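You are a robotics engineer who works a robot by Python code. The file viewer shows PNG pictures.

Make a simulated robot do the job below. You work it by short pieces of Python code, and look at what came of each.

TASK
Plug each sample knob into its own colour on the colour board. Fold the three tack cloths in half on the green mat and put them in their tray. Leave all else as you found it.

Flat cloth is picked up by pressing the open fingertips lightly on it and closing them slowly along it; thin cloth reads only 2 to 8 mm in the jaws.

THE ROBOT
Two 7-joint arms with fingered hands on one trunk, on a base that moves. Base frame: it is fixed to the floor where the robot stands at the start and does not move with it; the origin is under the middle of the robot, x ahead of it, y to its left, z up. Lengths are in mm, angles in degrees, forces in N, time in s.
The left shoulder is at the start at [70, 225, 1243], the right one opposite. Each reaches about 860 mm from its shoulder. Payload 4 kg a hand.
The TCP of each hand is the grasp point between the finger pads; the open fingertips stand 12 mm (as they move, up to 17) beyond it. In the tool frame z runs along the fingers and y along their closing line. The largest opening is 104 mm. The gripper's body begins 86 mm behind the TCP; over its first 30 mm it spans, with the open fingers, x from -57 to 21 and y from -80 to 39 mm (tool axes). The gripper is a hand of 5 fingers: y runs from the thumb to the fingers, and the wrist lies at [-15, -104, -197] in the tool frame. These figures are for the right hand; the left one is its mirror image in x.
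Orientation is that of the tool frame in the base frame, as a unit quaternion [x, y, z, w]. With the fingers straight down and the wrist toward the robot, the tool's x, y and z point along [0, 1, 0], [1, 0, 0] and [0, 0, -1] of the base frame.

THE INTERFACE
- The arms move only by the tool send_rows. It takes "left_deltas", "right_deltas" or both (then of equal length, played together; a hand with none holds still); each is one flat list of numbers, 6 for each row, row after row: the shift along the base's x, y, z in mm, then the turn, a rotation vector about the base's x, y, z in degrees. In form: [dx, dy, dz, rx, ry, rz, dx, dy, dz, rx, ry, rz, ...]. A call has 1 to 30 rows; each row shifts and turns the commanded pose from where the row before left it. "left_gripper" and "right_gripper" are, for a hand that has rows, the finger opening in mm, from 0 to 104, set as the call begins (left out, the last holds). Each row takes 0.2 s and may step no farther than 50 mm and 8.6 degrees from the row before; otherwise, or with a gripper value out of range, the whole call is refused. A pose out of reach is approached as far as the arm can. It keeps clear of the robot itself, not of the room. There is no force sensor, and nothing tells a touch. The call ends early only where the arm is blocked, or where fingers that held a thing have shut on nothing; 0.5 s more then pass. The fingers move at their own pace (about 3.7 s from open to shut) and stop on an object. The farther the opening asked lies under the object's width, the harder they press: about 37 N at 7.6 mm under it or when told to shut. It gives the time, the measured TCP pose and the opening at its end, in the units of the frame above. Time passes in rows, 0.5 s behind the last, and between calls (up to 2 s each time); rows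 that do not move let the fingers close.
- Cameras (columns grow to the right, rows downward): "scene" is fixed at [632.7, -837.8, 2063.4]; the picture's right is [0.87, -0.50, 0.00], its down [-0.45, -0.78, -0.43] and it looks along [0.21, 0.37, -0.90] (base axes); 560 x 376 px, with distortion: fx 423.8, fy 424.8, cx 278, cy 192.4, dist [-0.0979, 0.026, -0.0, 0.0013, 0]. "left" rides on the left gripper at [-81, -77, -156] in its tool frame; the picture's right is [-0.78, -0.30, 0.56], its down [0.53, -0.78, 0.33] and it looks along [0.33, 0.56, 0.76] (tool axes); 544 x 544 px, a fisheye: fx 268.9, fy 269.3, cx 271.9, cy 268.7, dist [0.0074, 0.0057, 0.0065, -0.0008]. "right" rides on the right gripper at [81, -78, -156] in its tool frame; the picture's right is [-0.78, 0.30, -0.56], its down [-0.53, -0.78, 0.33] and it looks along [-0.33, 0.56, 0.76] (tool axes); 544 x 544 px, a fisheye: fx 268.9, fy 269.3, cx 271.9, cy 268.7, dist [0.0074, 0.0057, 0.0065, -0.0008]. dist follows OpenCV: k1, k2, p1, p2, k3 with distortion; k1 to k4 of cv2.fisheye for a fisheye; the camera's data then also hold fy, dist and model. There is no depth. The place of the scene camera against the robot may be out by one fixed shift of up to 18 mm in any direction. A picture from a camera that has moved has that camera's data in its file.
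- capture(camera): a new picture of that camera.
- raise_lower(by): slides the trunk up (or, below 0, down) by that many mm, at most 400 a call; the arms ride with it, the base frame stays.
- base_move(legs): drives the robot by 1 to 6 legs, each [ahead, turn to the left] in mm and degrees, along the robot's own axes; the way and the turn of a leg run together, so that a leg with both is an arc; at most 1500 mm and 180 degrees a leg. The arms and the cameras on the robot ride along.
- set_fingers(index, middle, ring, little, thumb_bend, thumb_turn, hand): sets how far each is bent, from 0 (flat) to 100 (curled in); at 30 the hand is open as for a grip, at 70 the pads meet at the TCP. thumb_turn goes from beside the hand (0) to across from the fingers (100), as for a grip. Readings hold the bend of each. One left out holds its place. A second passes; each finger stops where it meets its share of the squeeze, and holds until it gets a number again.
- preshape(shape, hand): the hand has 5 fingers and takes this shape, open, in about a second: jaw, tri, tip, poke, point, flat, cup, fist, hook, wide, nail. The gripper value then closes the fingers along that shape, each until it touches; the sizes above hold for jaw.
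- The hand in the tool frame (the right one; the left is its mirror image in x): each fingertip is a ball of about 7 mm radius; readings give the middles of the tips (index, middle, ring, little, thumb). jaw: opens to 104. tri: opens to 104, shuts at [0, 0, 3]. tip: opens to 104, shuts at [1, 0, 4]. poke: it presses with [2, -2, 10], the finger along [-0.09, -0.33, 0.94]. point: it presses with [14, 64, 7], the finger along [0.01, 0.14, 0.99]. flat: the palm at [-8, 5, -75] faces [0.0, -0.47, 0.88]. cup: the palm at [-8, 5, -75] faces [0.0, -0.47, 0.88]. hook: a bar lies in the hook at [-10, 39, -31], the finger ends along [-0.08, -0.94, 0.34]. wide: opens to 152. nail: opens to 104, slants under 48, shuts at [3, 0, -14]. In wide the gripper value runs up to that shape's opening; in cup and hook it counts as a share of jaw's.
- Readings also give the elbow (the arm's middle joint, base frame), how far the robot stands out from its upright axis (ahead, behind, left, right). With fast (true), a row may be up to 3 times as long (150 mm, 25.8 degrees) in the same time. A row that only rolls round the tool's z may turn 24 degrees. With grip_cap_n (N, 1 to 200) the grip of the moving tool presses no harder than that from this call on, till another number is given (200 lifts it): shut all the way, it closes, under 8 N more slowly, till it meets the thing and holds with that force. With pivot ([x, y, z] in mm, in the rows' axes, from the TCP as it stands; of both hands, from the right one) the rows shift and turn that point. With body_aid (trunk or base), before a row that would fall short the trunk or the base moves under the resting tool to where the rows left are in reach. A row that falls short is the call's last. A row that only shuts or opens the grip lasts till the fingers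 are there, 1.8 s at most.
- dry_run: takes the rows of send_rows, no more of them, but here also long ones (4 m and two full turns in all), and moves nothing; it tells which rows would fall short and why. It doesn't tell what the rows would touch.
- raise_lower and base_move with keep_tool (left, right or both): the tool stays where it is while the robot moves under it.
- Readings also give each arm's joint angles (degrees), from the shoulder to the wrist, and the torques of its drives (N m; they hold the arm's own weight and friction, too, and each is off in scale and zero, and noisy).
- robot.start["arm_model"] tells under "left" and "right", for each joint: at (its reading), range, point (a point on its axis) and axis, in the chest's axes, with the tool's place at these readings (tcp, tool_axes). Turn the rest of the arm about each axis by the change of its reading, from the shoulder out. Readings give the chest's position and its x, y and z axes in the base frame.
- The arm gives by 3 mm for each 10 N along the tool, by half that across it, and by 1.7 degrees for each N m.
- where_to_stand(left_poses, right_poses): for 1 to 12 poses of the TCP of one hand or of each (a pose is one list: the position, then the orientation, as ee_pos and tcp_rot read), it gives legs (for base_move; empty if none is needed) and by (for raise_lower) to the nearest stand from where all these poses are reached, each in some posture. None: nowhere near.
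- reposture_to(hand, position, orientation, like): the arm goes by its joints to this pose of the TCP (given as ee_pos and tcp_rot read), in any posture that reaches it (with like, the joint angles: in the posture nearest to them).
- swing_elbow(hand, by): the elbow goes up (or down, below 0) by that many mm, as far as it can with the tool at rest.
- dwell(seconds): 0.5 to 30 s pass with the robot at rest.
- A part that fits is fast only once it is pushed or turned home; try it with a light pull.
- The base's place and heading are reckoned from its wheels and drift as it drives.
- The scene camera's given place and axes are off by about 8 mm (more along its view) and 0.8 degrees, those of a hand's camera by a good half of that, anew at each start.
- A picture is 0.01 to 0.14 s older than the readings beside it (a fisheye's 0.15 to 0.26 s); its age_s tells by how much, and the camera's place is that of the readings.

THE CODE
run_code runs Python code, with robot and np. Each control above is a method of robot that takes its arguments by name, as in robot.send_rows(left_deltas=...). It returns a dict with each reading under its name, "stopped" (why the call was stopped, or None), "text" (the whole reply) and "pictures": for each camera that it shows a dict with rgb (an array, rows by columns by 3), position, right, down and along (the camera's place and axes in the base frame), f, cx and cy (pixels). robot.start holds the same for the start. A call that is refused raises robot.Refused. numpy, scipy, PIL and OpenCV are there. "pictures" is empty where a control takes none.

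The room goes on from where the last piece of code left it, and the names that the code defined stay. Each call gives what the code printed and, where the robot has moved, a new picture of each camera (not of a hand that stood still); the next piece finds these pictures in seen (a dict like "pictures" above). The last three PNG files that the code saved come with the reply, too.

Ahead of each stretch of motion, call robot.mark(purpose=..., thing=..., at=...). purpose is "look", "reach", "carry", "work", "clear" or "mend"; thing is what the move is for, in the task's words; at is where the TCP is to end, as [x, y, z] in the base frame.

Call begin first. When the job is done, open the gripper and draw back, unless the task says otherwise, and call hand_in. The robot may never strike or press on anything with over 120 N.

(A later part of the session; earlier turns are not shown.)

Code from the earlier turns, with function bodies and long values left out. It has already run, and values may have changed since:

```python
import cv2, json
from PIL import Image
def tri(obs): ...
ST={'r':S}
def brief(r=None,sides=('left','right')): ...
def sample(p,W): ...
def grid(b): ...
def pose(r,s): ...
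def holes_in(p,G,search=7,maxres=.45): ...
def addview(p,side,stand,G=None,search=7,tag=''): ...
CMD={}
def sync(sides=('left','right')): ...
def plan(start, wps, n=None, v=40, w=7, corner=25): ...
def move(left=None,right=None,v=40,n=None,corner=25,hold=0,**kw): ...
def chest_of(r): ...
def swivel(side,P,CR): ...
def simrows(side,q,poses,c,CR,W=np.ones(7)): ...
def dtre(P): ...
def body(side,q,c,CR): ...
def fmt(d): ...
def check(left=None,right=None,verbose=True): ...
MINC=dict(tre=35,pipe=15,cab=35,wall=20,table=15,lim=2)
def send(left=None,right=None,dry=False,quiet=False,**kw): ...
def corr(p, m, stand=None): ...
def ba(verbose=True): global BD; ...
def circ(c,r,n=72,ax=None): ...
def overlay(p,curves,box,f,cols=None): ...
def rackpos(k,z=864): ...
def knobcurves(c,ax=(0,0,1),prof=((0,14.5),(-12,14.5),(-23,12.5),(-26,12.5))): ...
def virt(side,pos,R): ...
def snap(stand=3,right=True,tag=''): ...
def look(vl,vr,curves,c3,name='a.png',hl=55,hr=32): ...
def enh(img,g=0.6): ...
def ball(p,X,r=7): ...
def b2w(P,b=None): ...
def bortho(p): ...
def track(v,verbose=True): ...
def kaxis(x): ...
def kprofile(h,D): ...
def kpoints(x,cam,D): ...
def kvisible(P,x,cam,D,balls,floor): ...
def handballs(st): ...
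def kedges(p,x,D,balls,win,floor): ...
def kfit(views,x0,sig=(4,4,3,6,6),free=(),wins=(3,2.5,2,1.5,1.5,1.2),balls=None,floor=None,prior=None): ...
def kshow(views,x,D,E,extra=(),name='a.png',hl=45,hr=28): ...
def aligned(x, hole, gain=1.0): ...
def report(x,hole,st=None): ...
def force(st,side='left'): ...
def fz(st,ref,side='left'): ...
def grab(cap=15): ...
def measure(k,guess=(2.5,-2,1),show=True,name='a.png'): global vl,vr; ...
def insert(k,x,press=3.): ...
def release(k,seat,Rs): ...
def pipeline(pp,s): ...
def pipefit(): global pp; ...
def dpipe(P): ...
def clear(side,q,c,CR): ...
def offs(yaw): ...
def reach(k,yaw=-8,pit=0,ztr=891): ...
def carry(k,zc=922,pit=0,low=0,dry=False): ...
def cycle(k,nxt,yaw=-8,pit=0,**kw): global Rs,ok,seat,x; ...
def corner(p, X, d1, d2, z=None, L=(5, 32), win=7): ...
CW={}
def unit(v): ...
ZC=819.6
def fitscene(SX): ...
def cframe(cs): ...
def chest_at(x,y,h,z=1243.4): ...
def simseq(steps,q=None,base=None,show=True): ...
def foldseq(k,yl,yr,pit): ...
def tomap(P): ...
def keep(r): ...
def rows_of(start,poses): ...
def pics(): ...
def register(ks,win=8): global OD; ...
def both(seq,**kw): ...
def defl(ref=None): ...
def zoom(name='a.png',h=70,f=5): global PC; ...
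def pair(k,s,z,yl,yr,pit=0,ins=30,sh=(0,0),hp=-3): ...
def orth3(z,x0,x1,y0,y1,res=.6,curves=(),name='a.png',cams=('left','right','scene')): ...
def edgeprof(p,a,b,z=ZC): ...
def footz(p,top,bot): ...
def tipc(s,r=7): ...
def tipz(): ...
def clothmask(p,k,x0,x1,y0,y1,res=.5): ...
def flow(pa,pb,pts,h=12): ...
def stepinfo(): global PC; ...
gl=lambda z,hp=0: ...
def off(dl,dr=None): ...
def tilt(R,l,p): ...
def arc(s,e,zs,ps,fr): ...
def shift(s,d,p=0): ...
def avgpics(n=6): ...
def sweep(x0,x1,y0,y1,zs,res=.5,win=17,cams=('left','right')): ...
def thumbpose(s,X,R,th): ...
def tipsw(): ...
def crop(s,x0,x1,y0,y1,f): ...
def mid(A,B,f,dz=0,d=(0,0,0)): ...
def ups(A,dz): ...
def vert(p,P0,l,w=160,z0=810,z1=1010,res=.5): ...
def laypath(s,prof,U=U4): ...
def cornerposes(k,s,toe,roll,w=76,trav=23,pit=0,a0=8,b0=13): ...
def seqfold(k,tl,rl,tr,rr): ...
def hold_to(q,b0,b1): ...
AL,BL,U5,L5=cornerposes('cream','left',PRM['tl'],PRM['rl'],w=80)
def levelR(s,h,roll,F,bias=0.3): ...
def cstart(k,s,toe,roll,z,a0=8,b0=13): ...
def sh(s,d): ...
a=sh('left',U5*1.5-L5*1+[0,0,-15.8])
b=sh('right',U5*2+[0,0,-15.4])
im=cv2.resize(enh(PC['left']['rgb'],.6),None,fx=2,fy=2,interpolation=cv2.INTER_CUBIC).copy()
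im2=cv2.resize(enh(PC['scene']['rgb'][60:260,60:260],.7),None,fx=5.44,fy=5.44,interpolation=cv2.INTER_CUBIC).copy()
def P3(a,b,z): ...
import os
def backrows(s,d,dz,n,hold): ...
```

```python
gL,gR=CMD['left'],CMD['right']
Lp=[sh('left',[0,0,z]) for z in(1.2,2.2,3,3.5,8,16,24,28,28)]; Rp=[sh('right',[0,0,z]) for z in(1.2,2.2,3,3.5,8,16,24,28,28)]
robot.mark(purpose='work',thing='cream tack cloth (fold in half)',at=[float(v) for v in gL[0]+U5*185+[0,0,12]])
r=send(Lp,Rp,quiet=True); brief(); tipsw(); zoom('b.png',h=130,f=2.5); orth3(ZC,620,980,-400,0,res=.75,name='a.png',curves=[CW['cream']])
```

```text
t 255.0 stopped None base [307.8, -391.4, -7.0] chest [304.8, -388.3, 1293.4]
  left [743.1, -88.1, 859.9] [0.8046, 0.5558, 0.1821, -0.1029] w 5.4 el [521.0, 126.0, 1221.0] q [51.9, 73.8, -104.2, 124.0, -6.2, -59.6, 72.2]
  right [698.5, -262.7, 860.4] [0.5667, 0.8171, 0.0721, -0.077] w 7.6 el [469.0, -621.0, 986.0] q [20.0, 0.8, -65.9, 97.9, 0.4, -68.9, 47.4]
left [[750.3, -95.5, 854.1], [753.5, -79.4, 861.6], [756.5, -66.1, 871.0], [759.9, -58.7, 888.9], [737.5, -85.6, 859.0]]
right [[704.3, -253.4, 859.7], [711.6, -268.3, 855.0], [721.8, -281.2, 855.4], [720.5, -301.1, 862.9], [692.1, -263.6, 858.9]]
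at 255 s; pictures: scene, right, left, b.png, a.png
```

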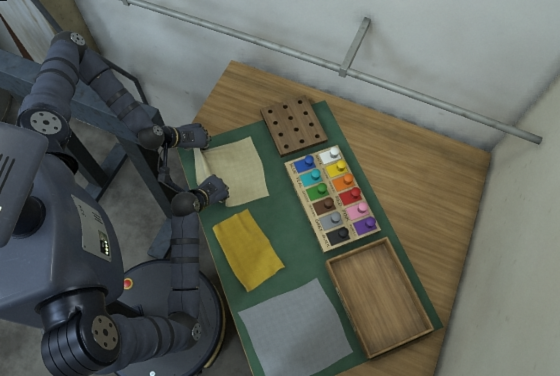

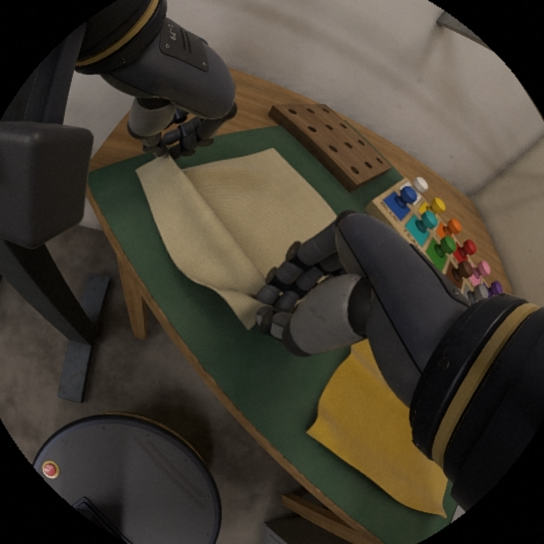

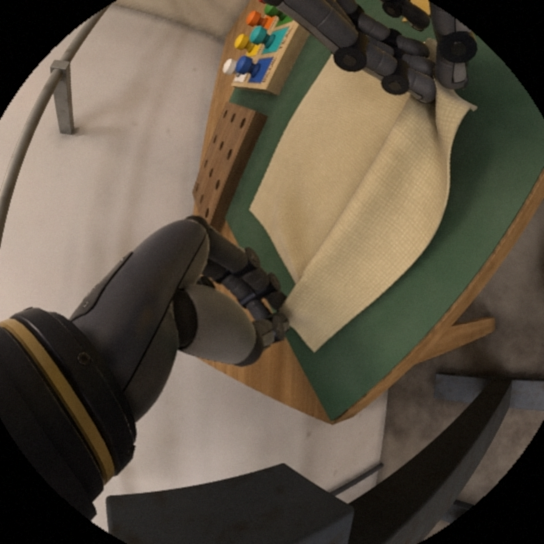

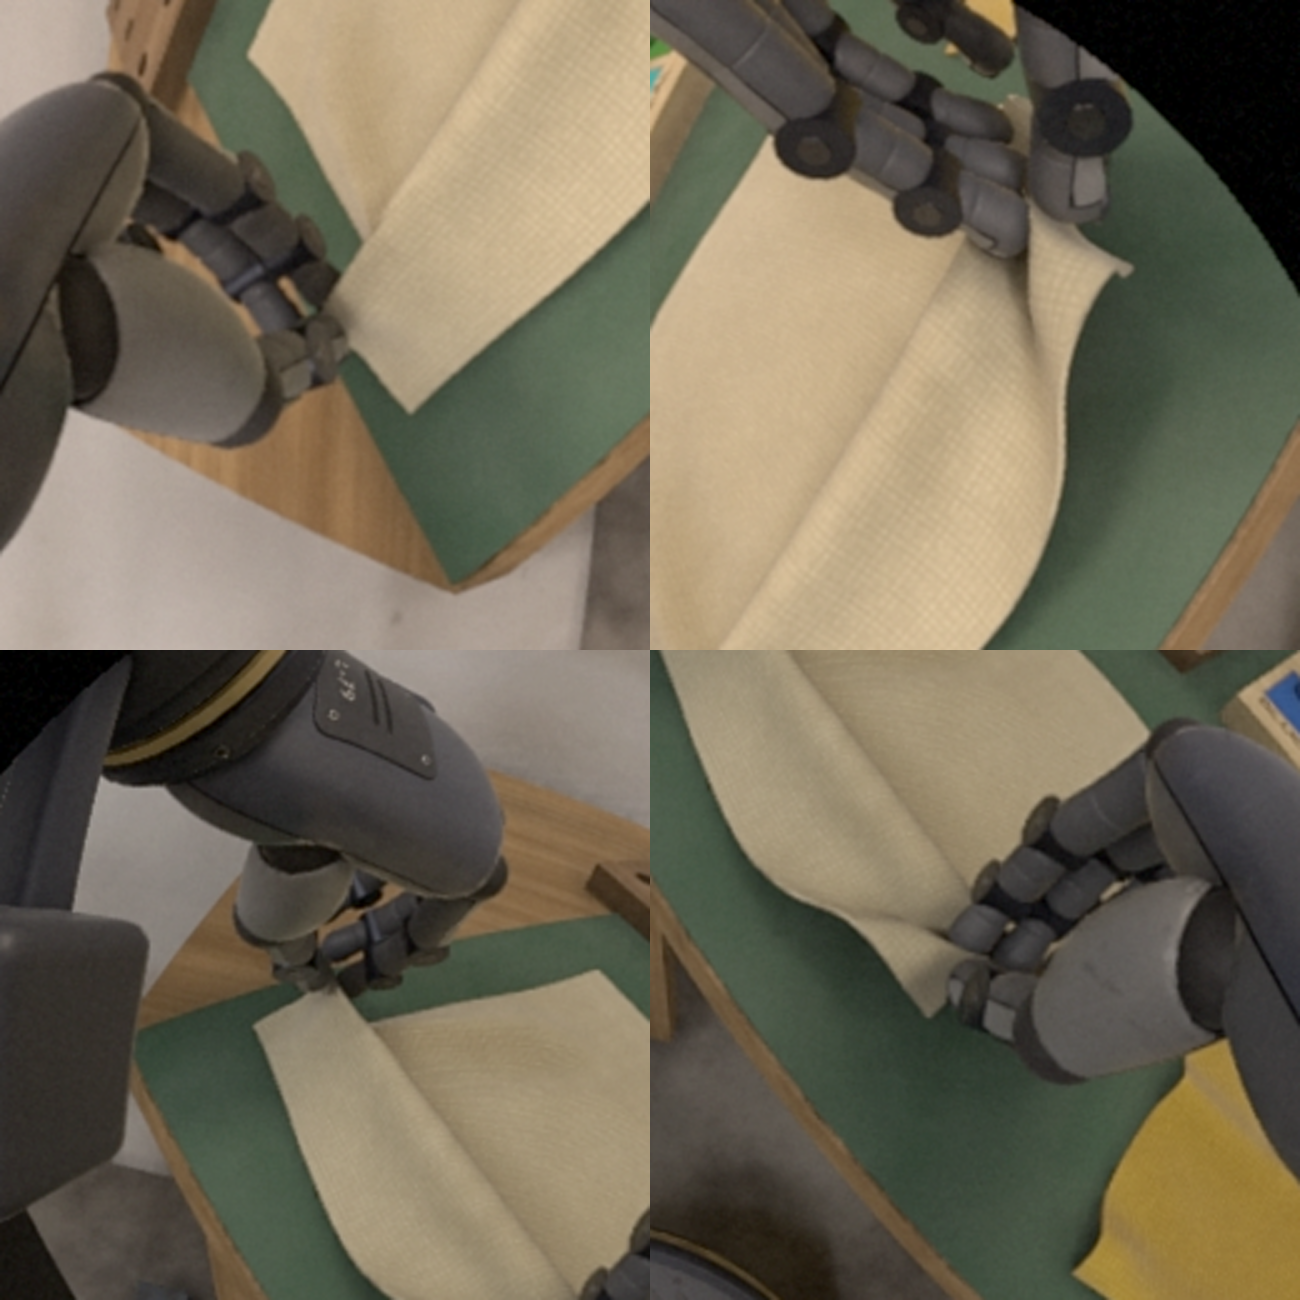

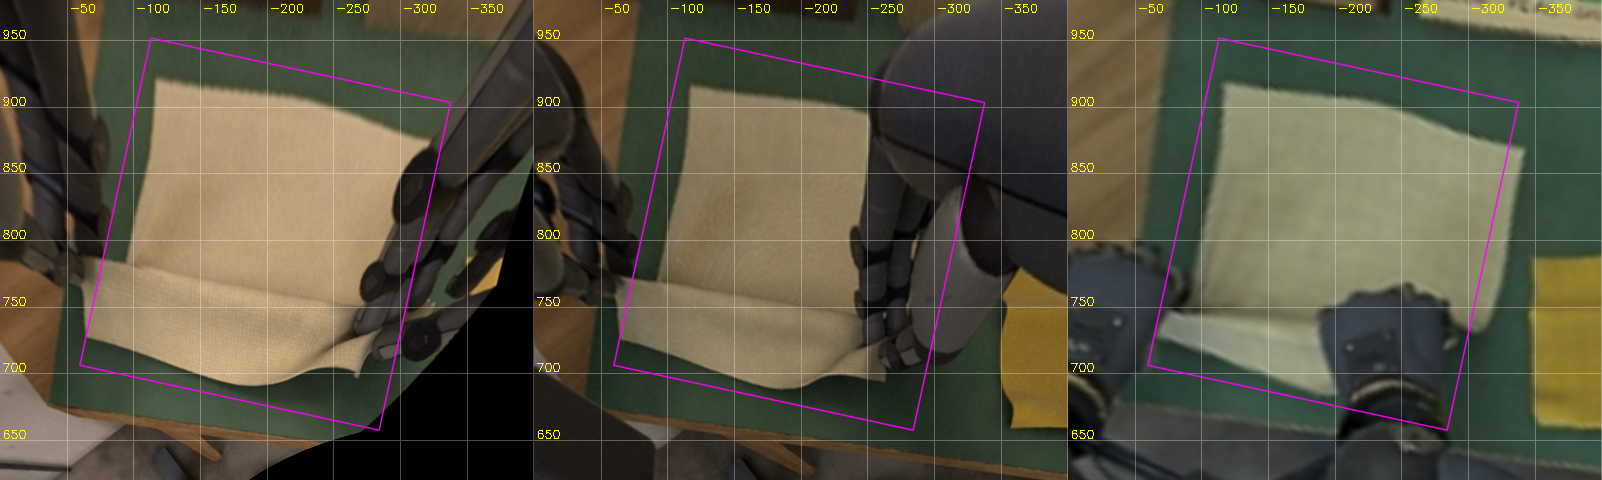

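```python
lv=unit((CMD['left'][0]-CMD['right'][0])[:2]); L6=np.r_[lv,0]; U6=np.array([lv[1],-lv[0],0]); print(U6)
U6=U5.copy(); L6=L5.copy()
g0={s:CMD[s] for s in('left','right')}
def prof2(s,prof,spread=4):
    P,R=g0[s]; sg=1 if s=='left' else -1
    return [(np.r_[(P+U6*d+L6*(sg*spread-6))[:2],z],R) for d,z in prof]
prof=[(18,920),(22,1000),(24,1042)]
prof_b=[(36,1030),(60,1020),(85,1008),(130,960),(178,905)]
for pr in (prof,prof+prof_b):
    Lp=plan(CMD['left'],prof2('left',pr),v=30,corner=10); Rp=plan(CMD['right'],prof2('right',pr),len(Lp),corner=10)
    send(Lp,Rp,dry=True)
```

```text
[ 1.  -0.2  0. ]
left tre 53 pipe 156 cab 630 wall 334 table 82 lim 3 | el [ 484.2  146.5 1280. ] sw 96
right tre 200 pipe 288 cab 171 wall 467 table 78 lim 16 | el [ 544.4 -589.4 1029.8] sw 25
arms 35
[] every row is in reach
left tre 53 pipe 136 cab 630 wall 234 table 81 lim 4 | el [ 607.7   70.8 1209.5] sw 97
right tre 200 pipe 254 cab 172 wall 368 table 77 lim 17 | el [ 560.5 -609.1 1041.1] sw 28
arms 35
[] every row is in reach
at 255 s; pictures: scene
```

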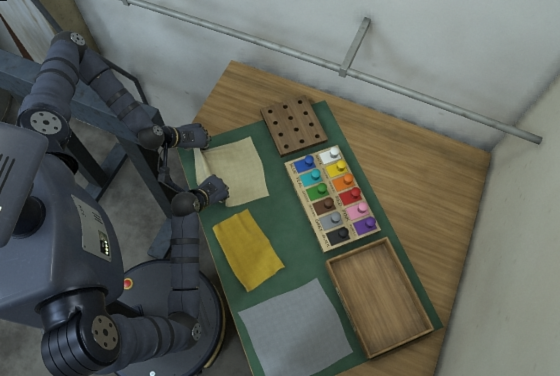

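```python
prof=[(22,920),(32,1000),(34,1040)]
Lp=plan(CMD['left'],prof2('left',prof),v=22,corner=15); Rp=plan(CMD['right'],prof2('right',prof),len(Lp),corner=15)
r=send(Lp+[Lp[-1]]*2,Rp+[Rp[-1]]*2); brief(); PC=pics()
P0=(CMD['left'][0]+CMD['right'][0])/2; lv=unit((CMD['left'][0]-CMD['right'][0])[:2])
Image.fromarray(np.hstack([vert(PC[s],P0,lv,z1=1060) for s in('left','right','scene')])).save('b.png')
```

```text
left tre 52 pipe 151 cab 630 wall 327 table 79 lim 5 | el [ 493.1  144.  1277.6] sw 95
right tre 199 pipe 282 cab 172 wall 461 table 75 lim 17 | el [ 548.  -592.8 1032.2] sw 25
arms 35
t 257.9 stopped None base [307.8, -391.4, -7.0] chest [304.8, -388.3, 1293.4]
  left [776.2, -96.9, 1040.6] [0.8049, 0.5553, 0.182, -0.1029] w 5.0 el [492.0, 144.0, 1279.0] q [75.5, 83.9, -92.0, 138.9, 31.3, -68.6, 46.8]
  right [729.1, -280.1, 1039.5] [0.5663, 0.8175, 0.072, -0.0759] w 7.6 el [578.0, -621.0, 1056.0] q [42.2, -1.5, -61.4, 111.4, 19.5, -93.6, 52.3]
at 258 s; pictures: scene, right, left, b.png
```

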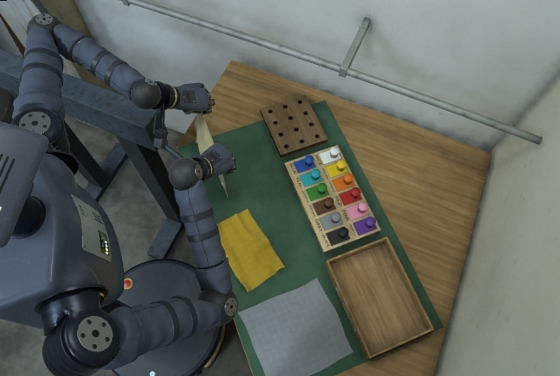

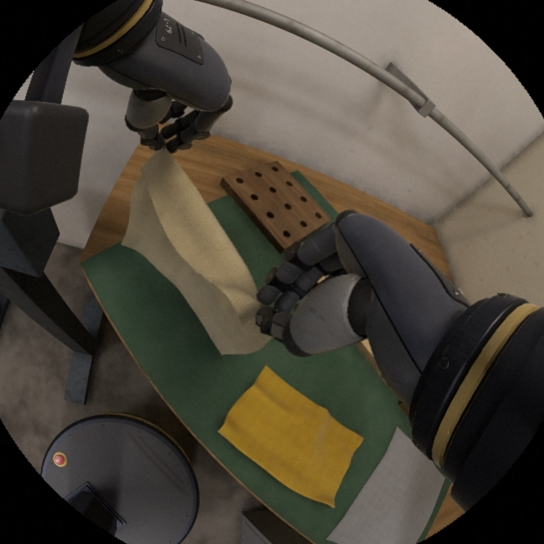

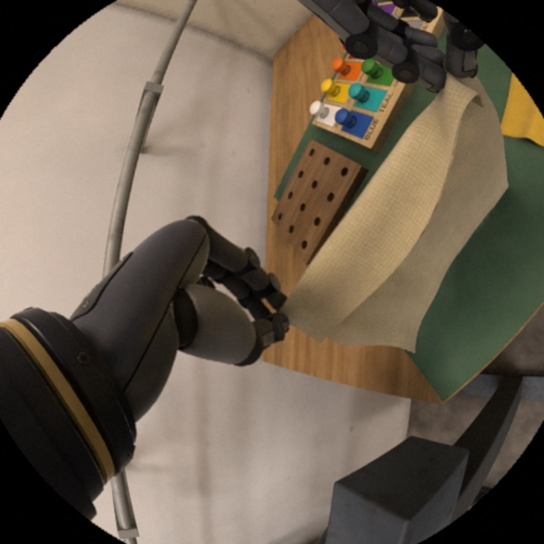

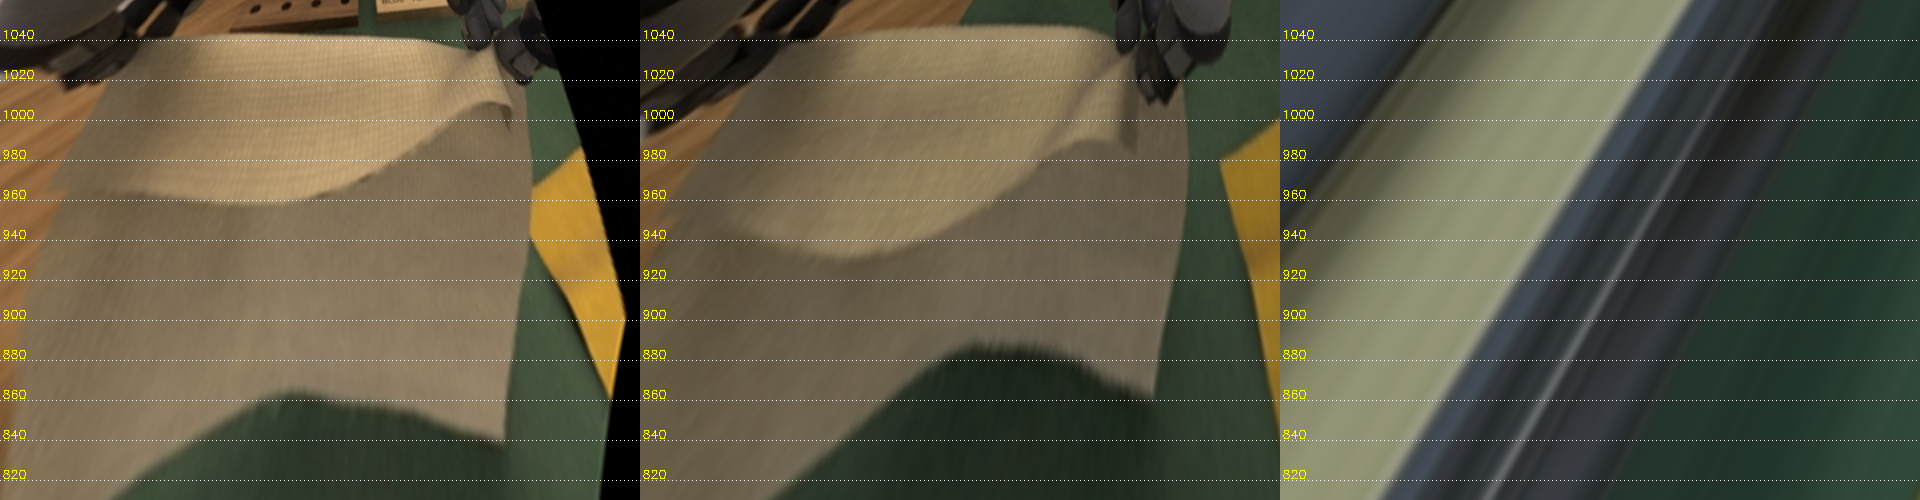

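```python
PC=avgpics(4)
Image.fromarray(np.hstack([cv2.resize(enh(PC['left']['rgb'][140:380,300:540],.8),None,fx=4,fy=4,interpolation=cv2.INTER_CUBIC),cv2.resize(enh(PC['right']['rgb'][140:380,80:320],.8),None,fx=4,fy=4,interpolation=cv2.INTER_CUBIC)])).save('a.png')
for a_,b_ in [((414,352),(122,243)),((508,187),(222,355))]:
    try: print(tri([(PC['left'],a_),(PC['right'],b_)]))
    except Exception as e: print(e)
```

```text
(array([741.4, -69. , 851.4]), [array([-0.1, -0. ]), array([-0.,  0.])])
(array([ 750.4, -289.1,  811.6]), [array([0.6, 0.3]), array([ 0.4, -0.4])])
at 260 s; pictures: a.png
```

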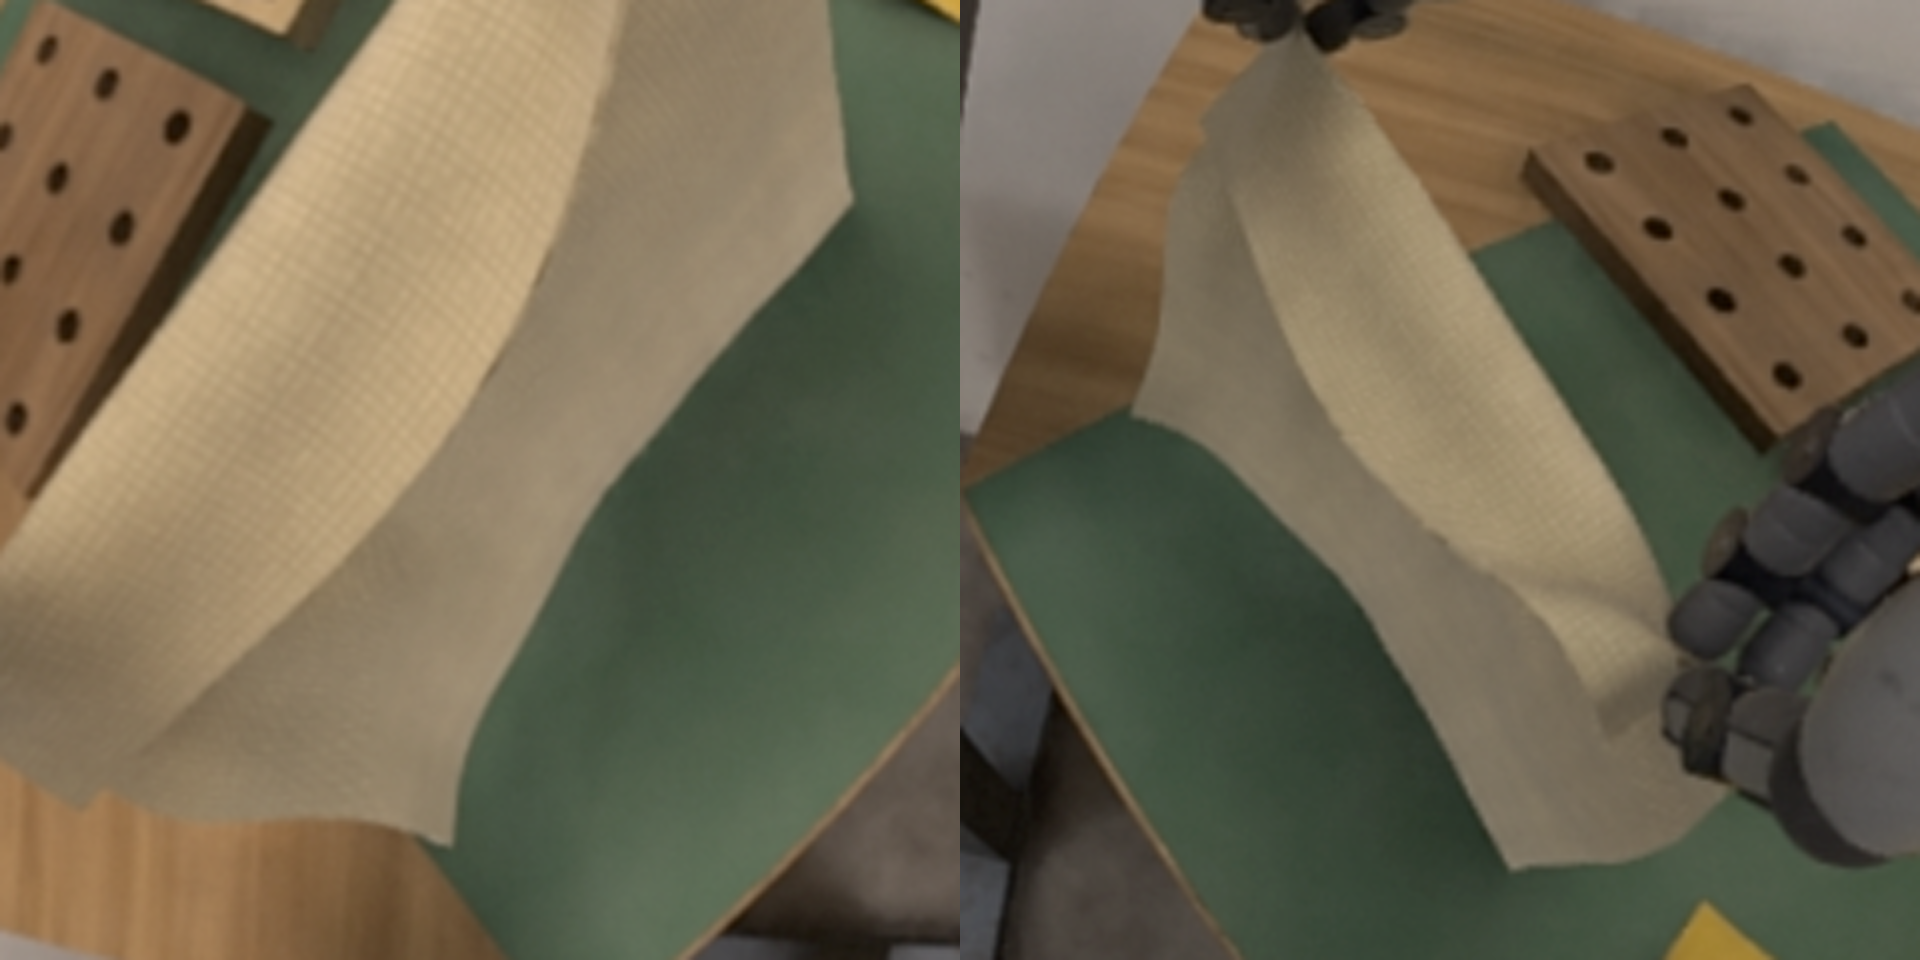

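```python
P2=pics()
Image.fromarray(np.hstack([cv2.resize(enh(P2['left']['rgb'][140:380,300:540],.8),None,fx=4,fy=4,interpolation=cv2.INTER_CUBIC),cv2.resize(enh(P2['right']['rgb'][140:380,80:320],.8),None,fx=4,fy=4,interpolation=cv2.INTER_CUBIC)])).save('b.png')
for a_,b_ in [((412.6,350.9),(123.4,243.4)),((512.9,189.6),(217.6,357.1))]:
    print(tri([(PC['left'],a_),(PC['right'],b_)]))
```

```text
(array([748.1, -62.2, 835.8]), [array([0.2, 0.2]), array([ 0.2, -0.1])])
(array([ 741. , -286. ,  820.2]), [array([0.8, 0.4]), array([ 0.5, -0.5])])
at 260 s; pictures: b.png
```

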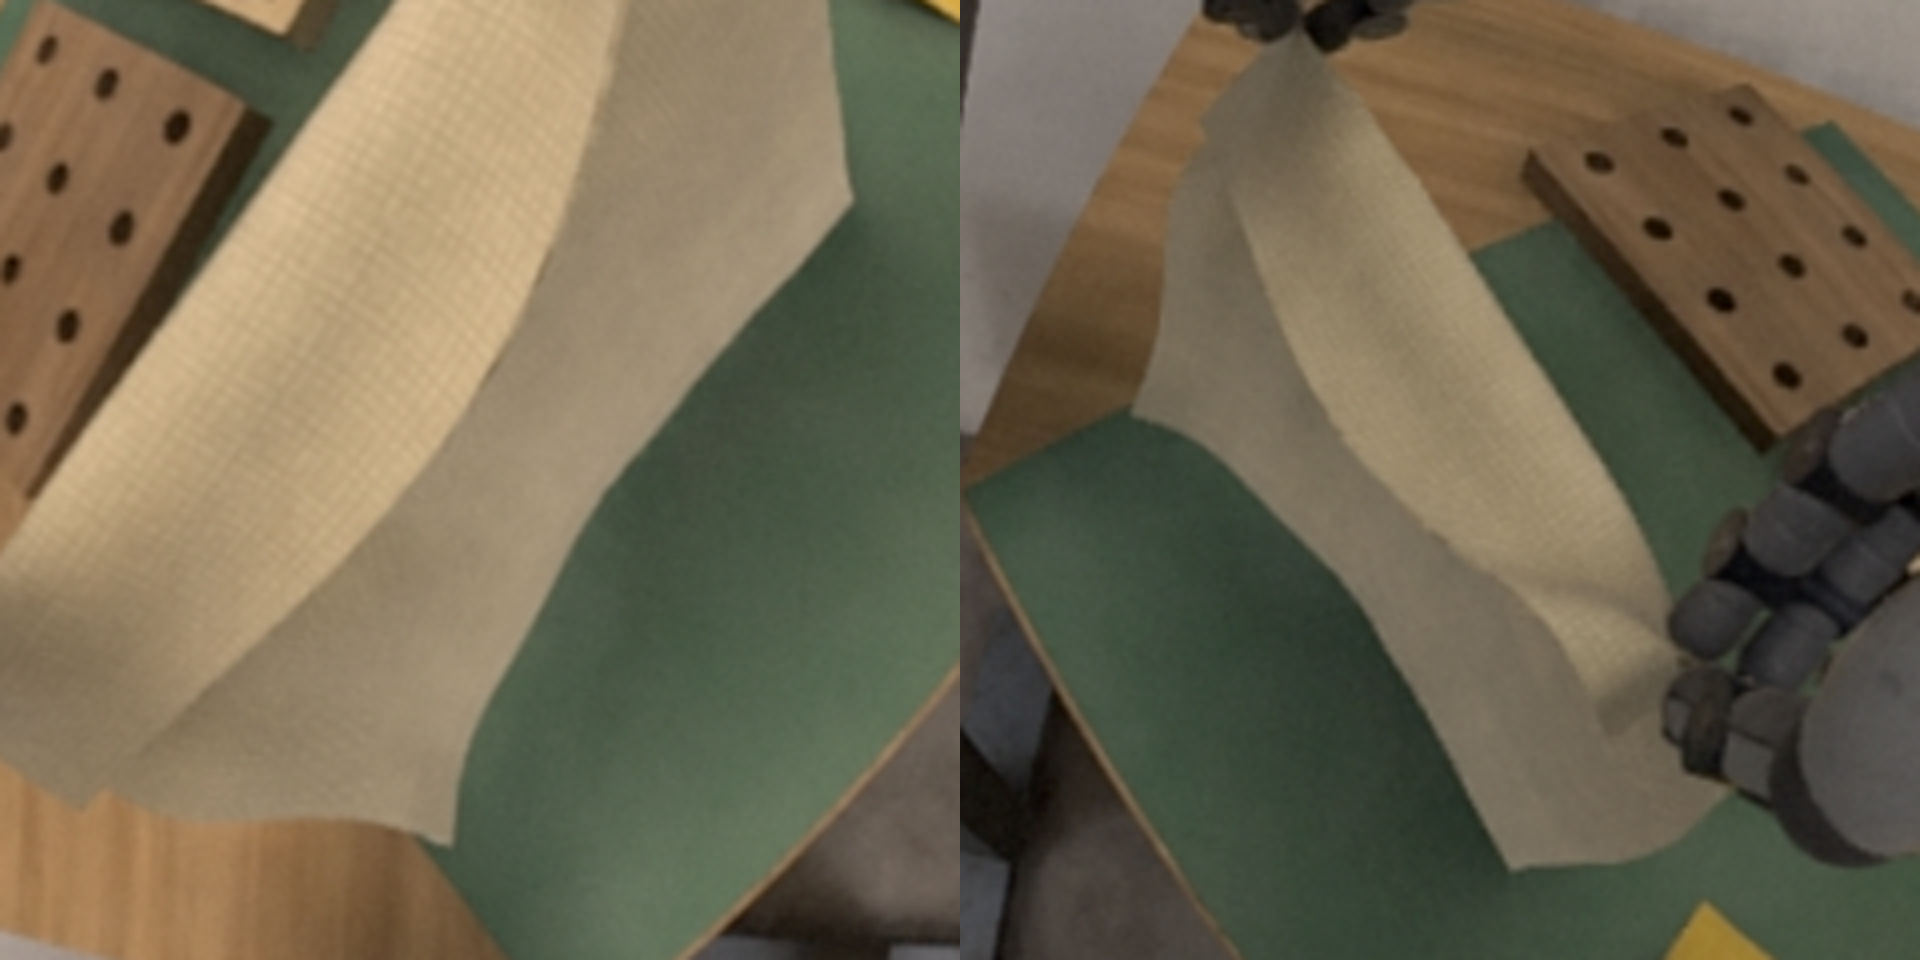

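```python
g0={s:CMD[s] for s in('left','right')}
def prof3(s,prof):
    P,R=g0[s]; return [(np.r_[(P+U6*d)[:2],z],R) for d,z in prof]
pl_=[(18,1040),(38,1030),(66,1013),(112,962),(158,906)]; pr_=[(18,1047),(40,1041),(70,1026),(117,975),(163,918)]
Lp=plan(CMD['left'],prof3('left',pl_),v=17,corner=12); Rp=plan(CMD['right'],prof3('right',pr_),len(Lp),corner=12)
r=send(Lp+[Lp[-1]]*2,Rp+[Rp[-1]]*2); brief(); PC=pics()
orth3(ZC,660,1020,-400,0,res=.75,name='a.png')
```

```text
left tre 120 pipe 124 cab 630 wall 225 table 116 lim 6 | el [ 616.6   63.5 1210.9] sw 98
right tre 271 pipe 234 cab 166 wall 356 table 124 lim 22 | el [ 589.  -626.3 1068.1] sw 39
arms 40
t 263.9 stopped None base [307.8, -391.4, -7.0] chest [304.9, -388.4, 1293.1]
  left [930.9, -131.3, 906.2] [0.8046, 0.5558, 0.1821, -0.1029] w 5.0 el [616.0, 64.0, 1211.0] q [66.7, 55.5, -95.3, 97.7, 23.1, -53.1, 49.9]
  right [889.1, -314.8, 917.9] [0.5667, 0.8171, 0.0721, -0.077] w 7.6 el [588.0, -623.0, 1066.0] q [44.5, -1.5, -56.0, 72.6, 26.4, -60.7, 32.5]
at 264 s; pictures: scene, right, left, a.png
```

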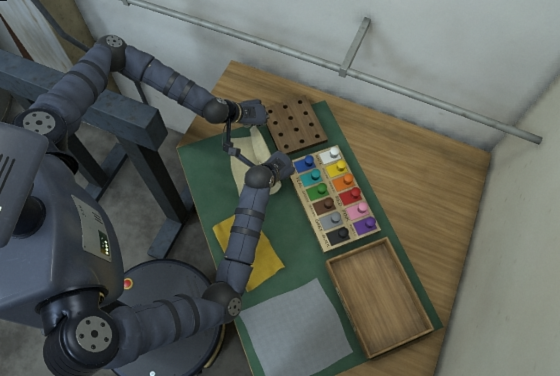

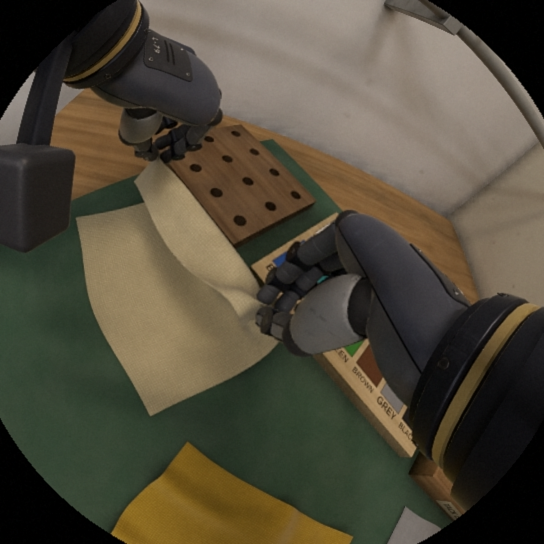

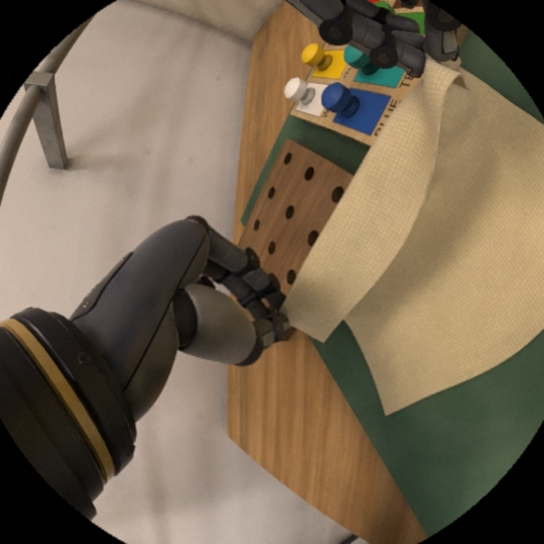

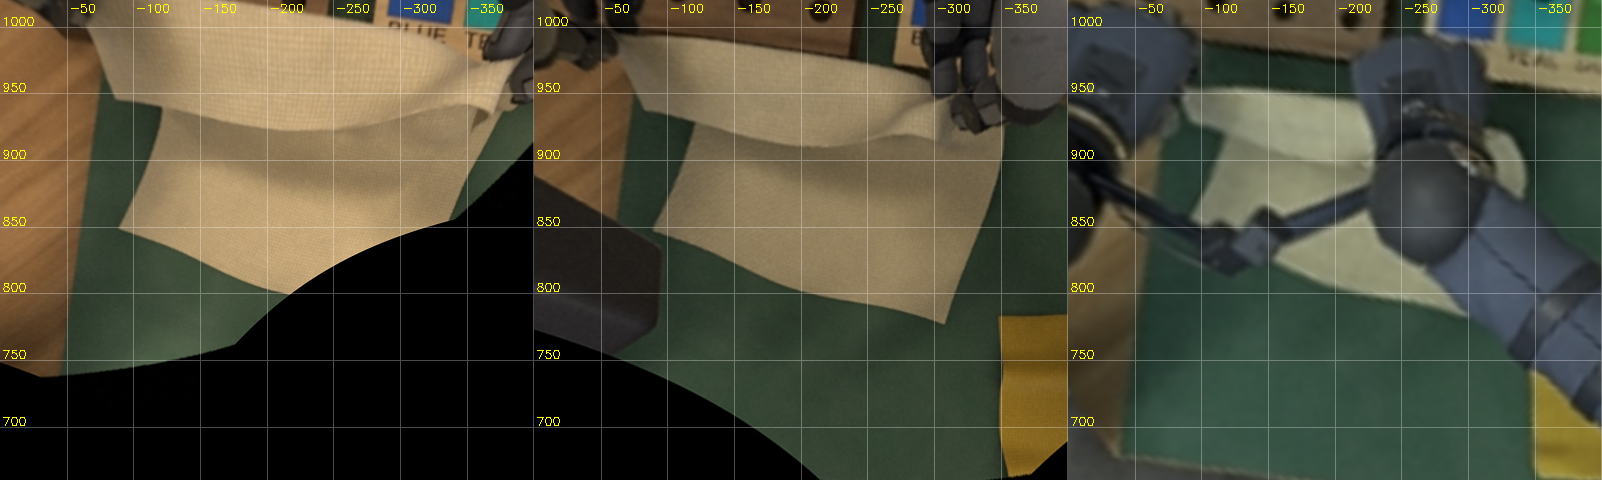

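```python
cL=np.array([848,-89,0.]); cR=np.array([778,-308,0.]); L7=unit(cL-cR); U7=np.array([L7[1],-L7[0],0])
def uz(s,u,z,lat=None):
    lat=lat if lat is not None else (13 if s=='left' else 26)
    return ((cL-L7*lat if s=='left' else cR+L7*lat)+U7*u+[0,0,z],CMD[s][1])
wl=[uz('left',62,900),uz('left',34,886),uz('left',20,876)]; wr=[uz('right',70,910),uz('right',38,893),uz('right',20,880)]
r=move(left=wl,right=wr,v=16,corner=12,hold=3); brief(); PC=pics()
orth3(ZC+3,700,1000,-380,-40,res=.62,name='a.png'); zoom('b.png',h=130,f=2.5)
```

```text
left tre 93 pipe 157 cab 630 wall 228 table 86 lim 36 | el [ 577.    93.1 1207. ] sw 102
right tre 242 pipe 248 cab 168 wall 360 table 86 lim 22 | el [ 540.2 -628.9 1024.7] sw 34
arms 43
t 266.3 stopped None base [307.8, -391.4, -7.0] chest [304.9, -388.3, 1293.0]
  left [863.2, -106.8, 876.4] [0.8046, 0.5558, 0.1821, -0.1029] w 5.0 el [577.0, 93.0, 1208.0] q [60.4, 63.2, -97.5, 107.6, 12.2, -53.6, 58.7]
  right [805.1, -288.6, 879.6] [0.5663, 0.8175, 0.072, -0.0759] w 7.6 el [541.0, -629.0, 1025.0] q [34.2, 0.6, -61.7, 85.0, 15.4, -63.1, 42.1]
at 266 s; pictures: scene, right, left, a.png, b.png
```

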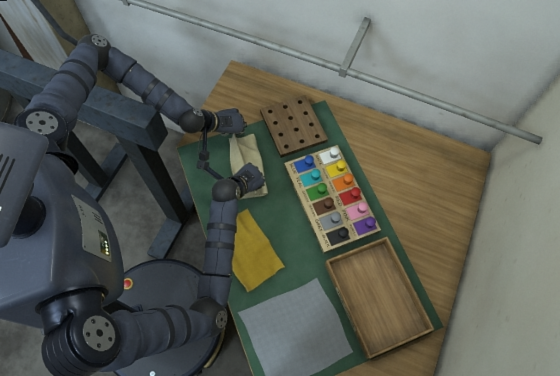

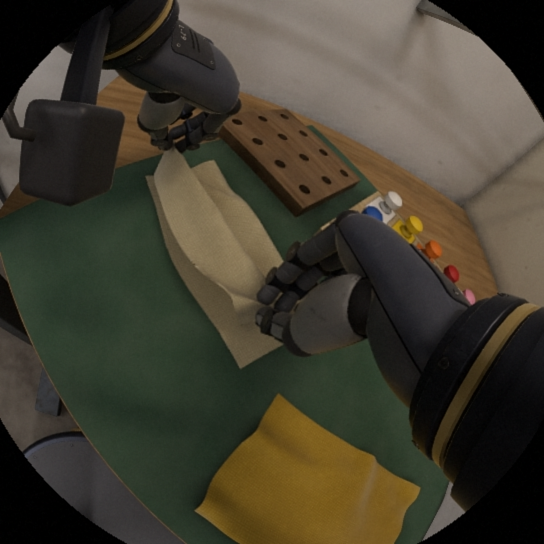

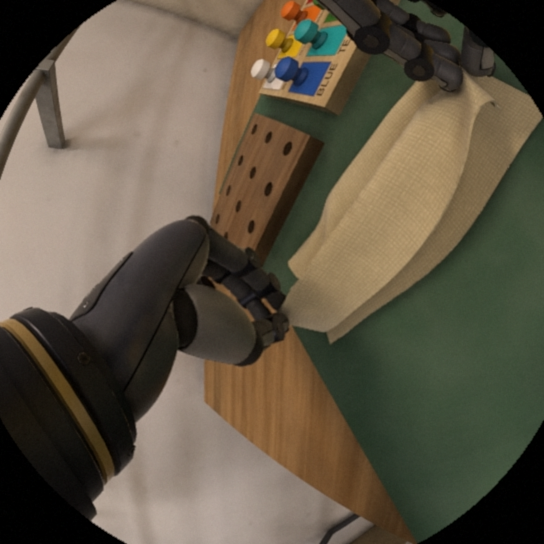

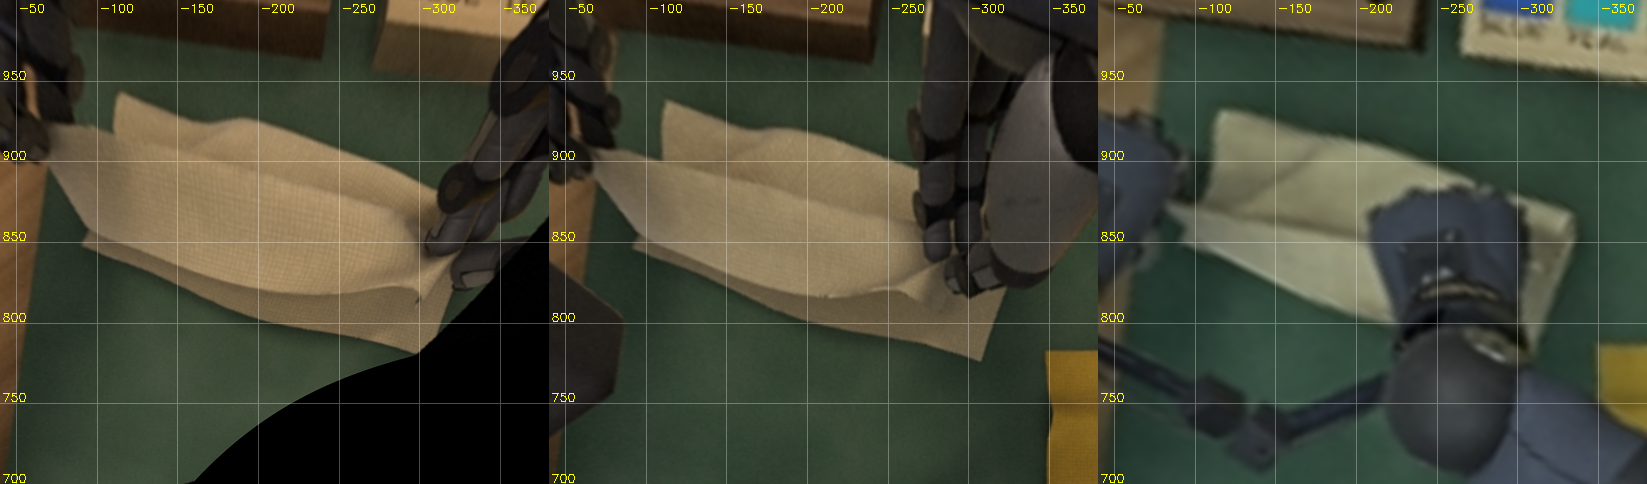

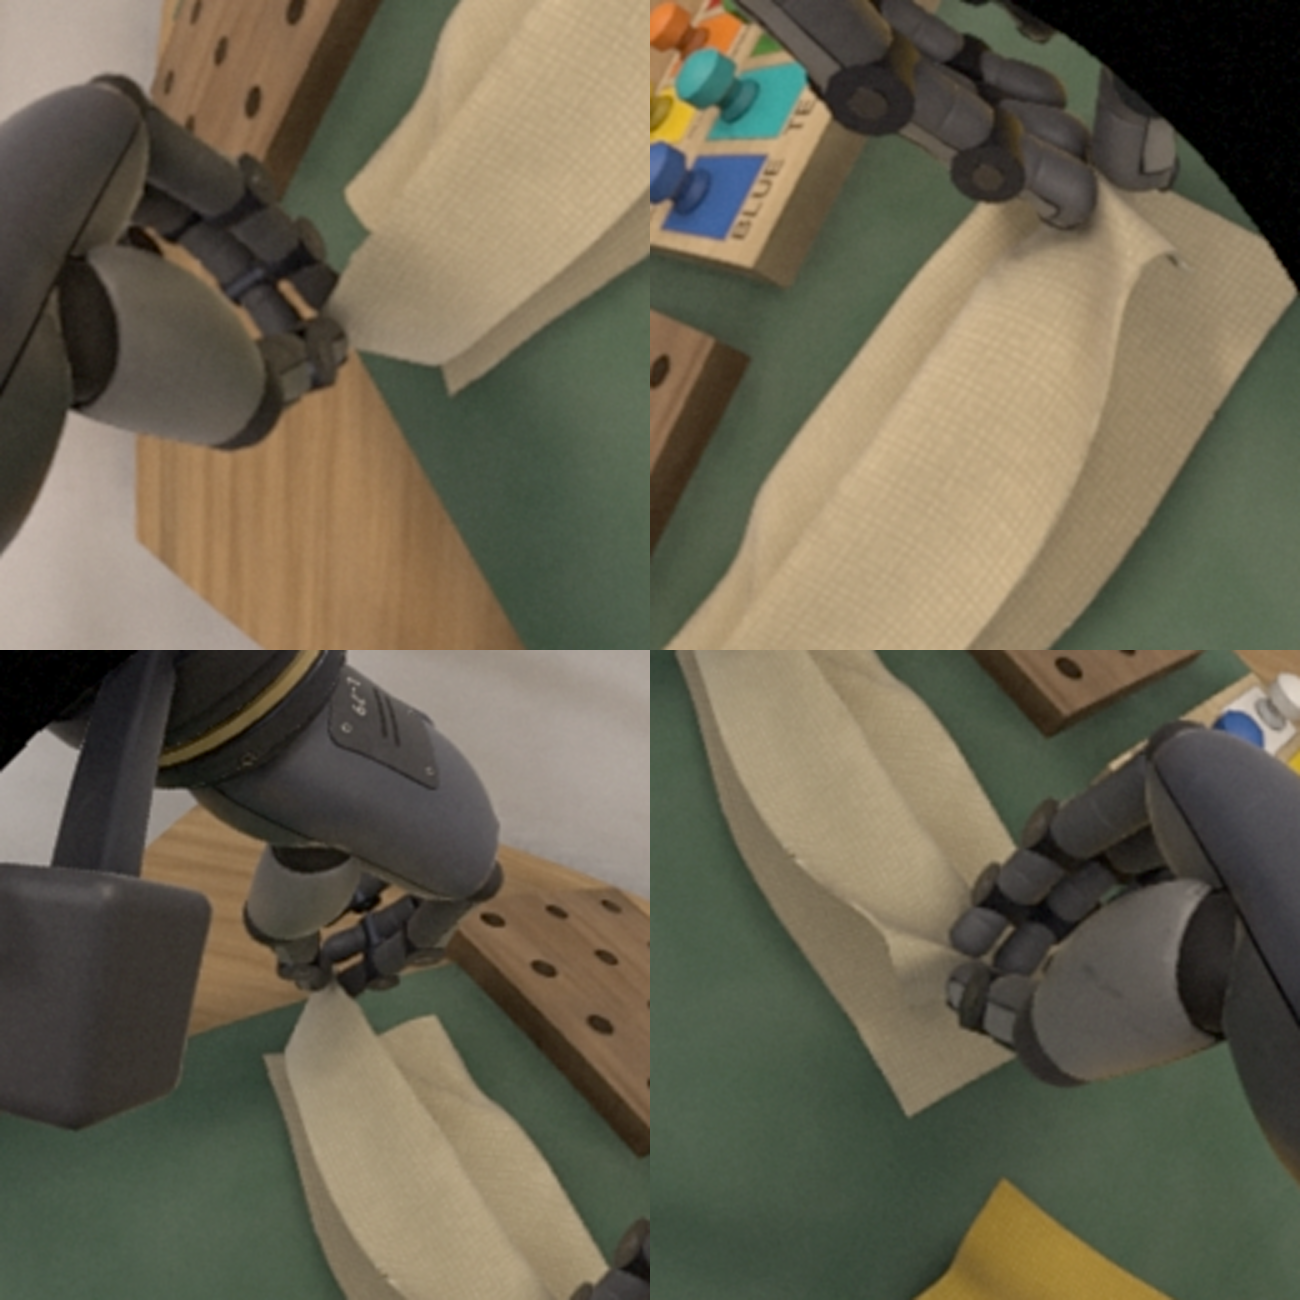

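```python
robot.mark(purpose='mend',thing='cream tack cloth (bring the crease to the middle)',at=[float(v) for v in uz('left',88,876)[0]])
wl=[uz('left',45,898),uz('left',88,912),uz('left',100,900),uz('left',92,878)]; wr=[uz('right',45,906),uz('right',92,922),uz('right',104,910),uz('right',92,884)]
r=move(left=wl,right=wr,v=16,corner=12,hold=3); brief(); PC=pics()
orth3(ZC+3,700,1000,-380,-40,res=.62,name='a.png'); Image.fromarray(cv2.resize(enh(PC['scene']['rgb'][110:220,210:310],.8),None,fx=8,fy=8,interpolation=cv2.INTER_CUBIC)).save('b.png')
```

```text
left tre 97 pipe 152 cab 630 wall 220 table 88 lim 37 | el [ 619.    56.9 1198.8] sw 99
right tre 246 pipe 250 cab 168 wall 361 table 90 lim 22 | el [ 573.6 -624.3 1052.1] sw 37
arms 44
t 269.4 stopped None base [307.8, -391.4, -7.0] chest [304.8, -388.3, 1293.4]
  left [932.2, -128.4, 878.5] [0.8046, 0.5558, 0.1821, -0.1029] w 5.0 el [619.0, 57.0, 1200.0] q [64.5, 53.8, -96.6, 93.9, 20.0, -50.2, 52.6]
  right [873.4, -310.5, 883.6] [0.5667, 0.8171, 0.0721, -0.077] w 7.6 el [574.0, -624.0, 1053.0] q [41.3, -1.0, -58.2, 72.0, 23.8, -57.0, 34.1]
at 269 s; pictures: scene, right, left, a.png, b.png
```

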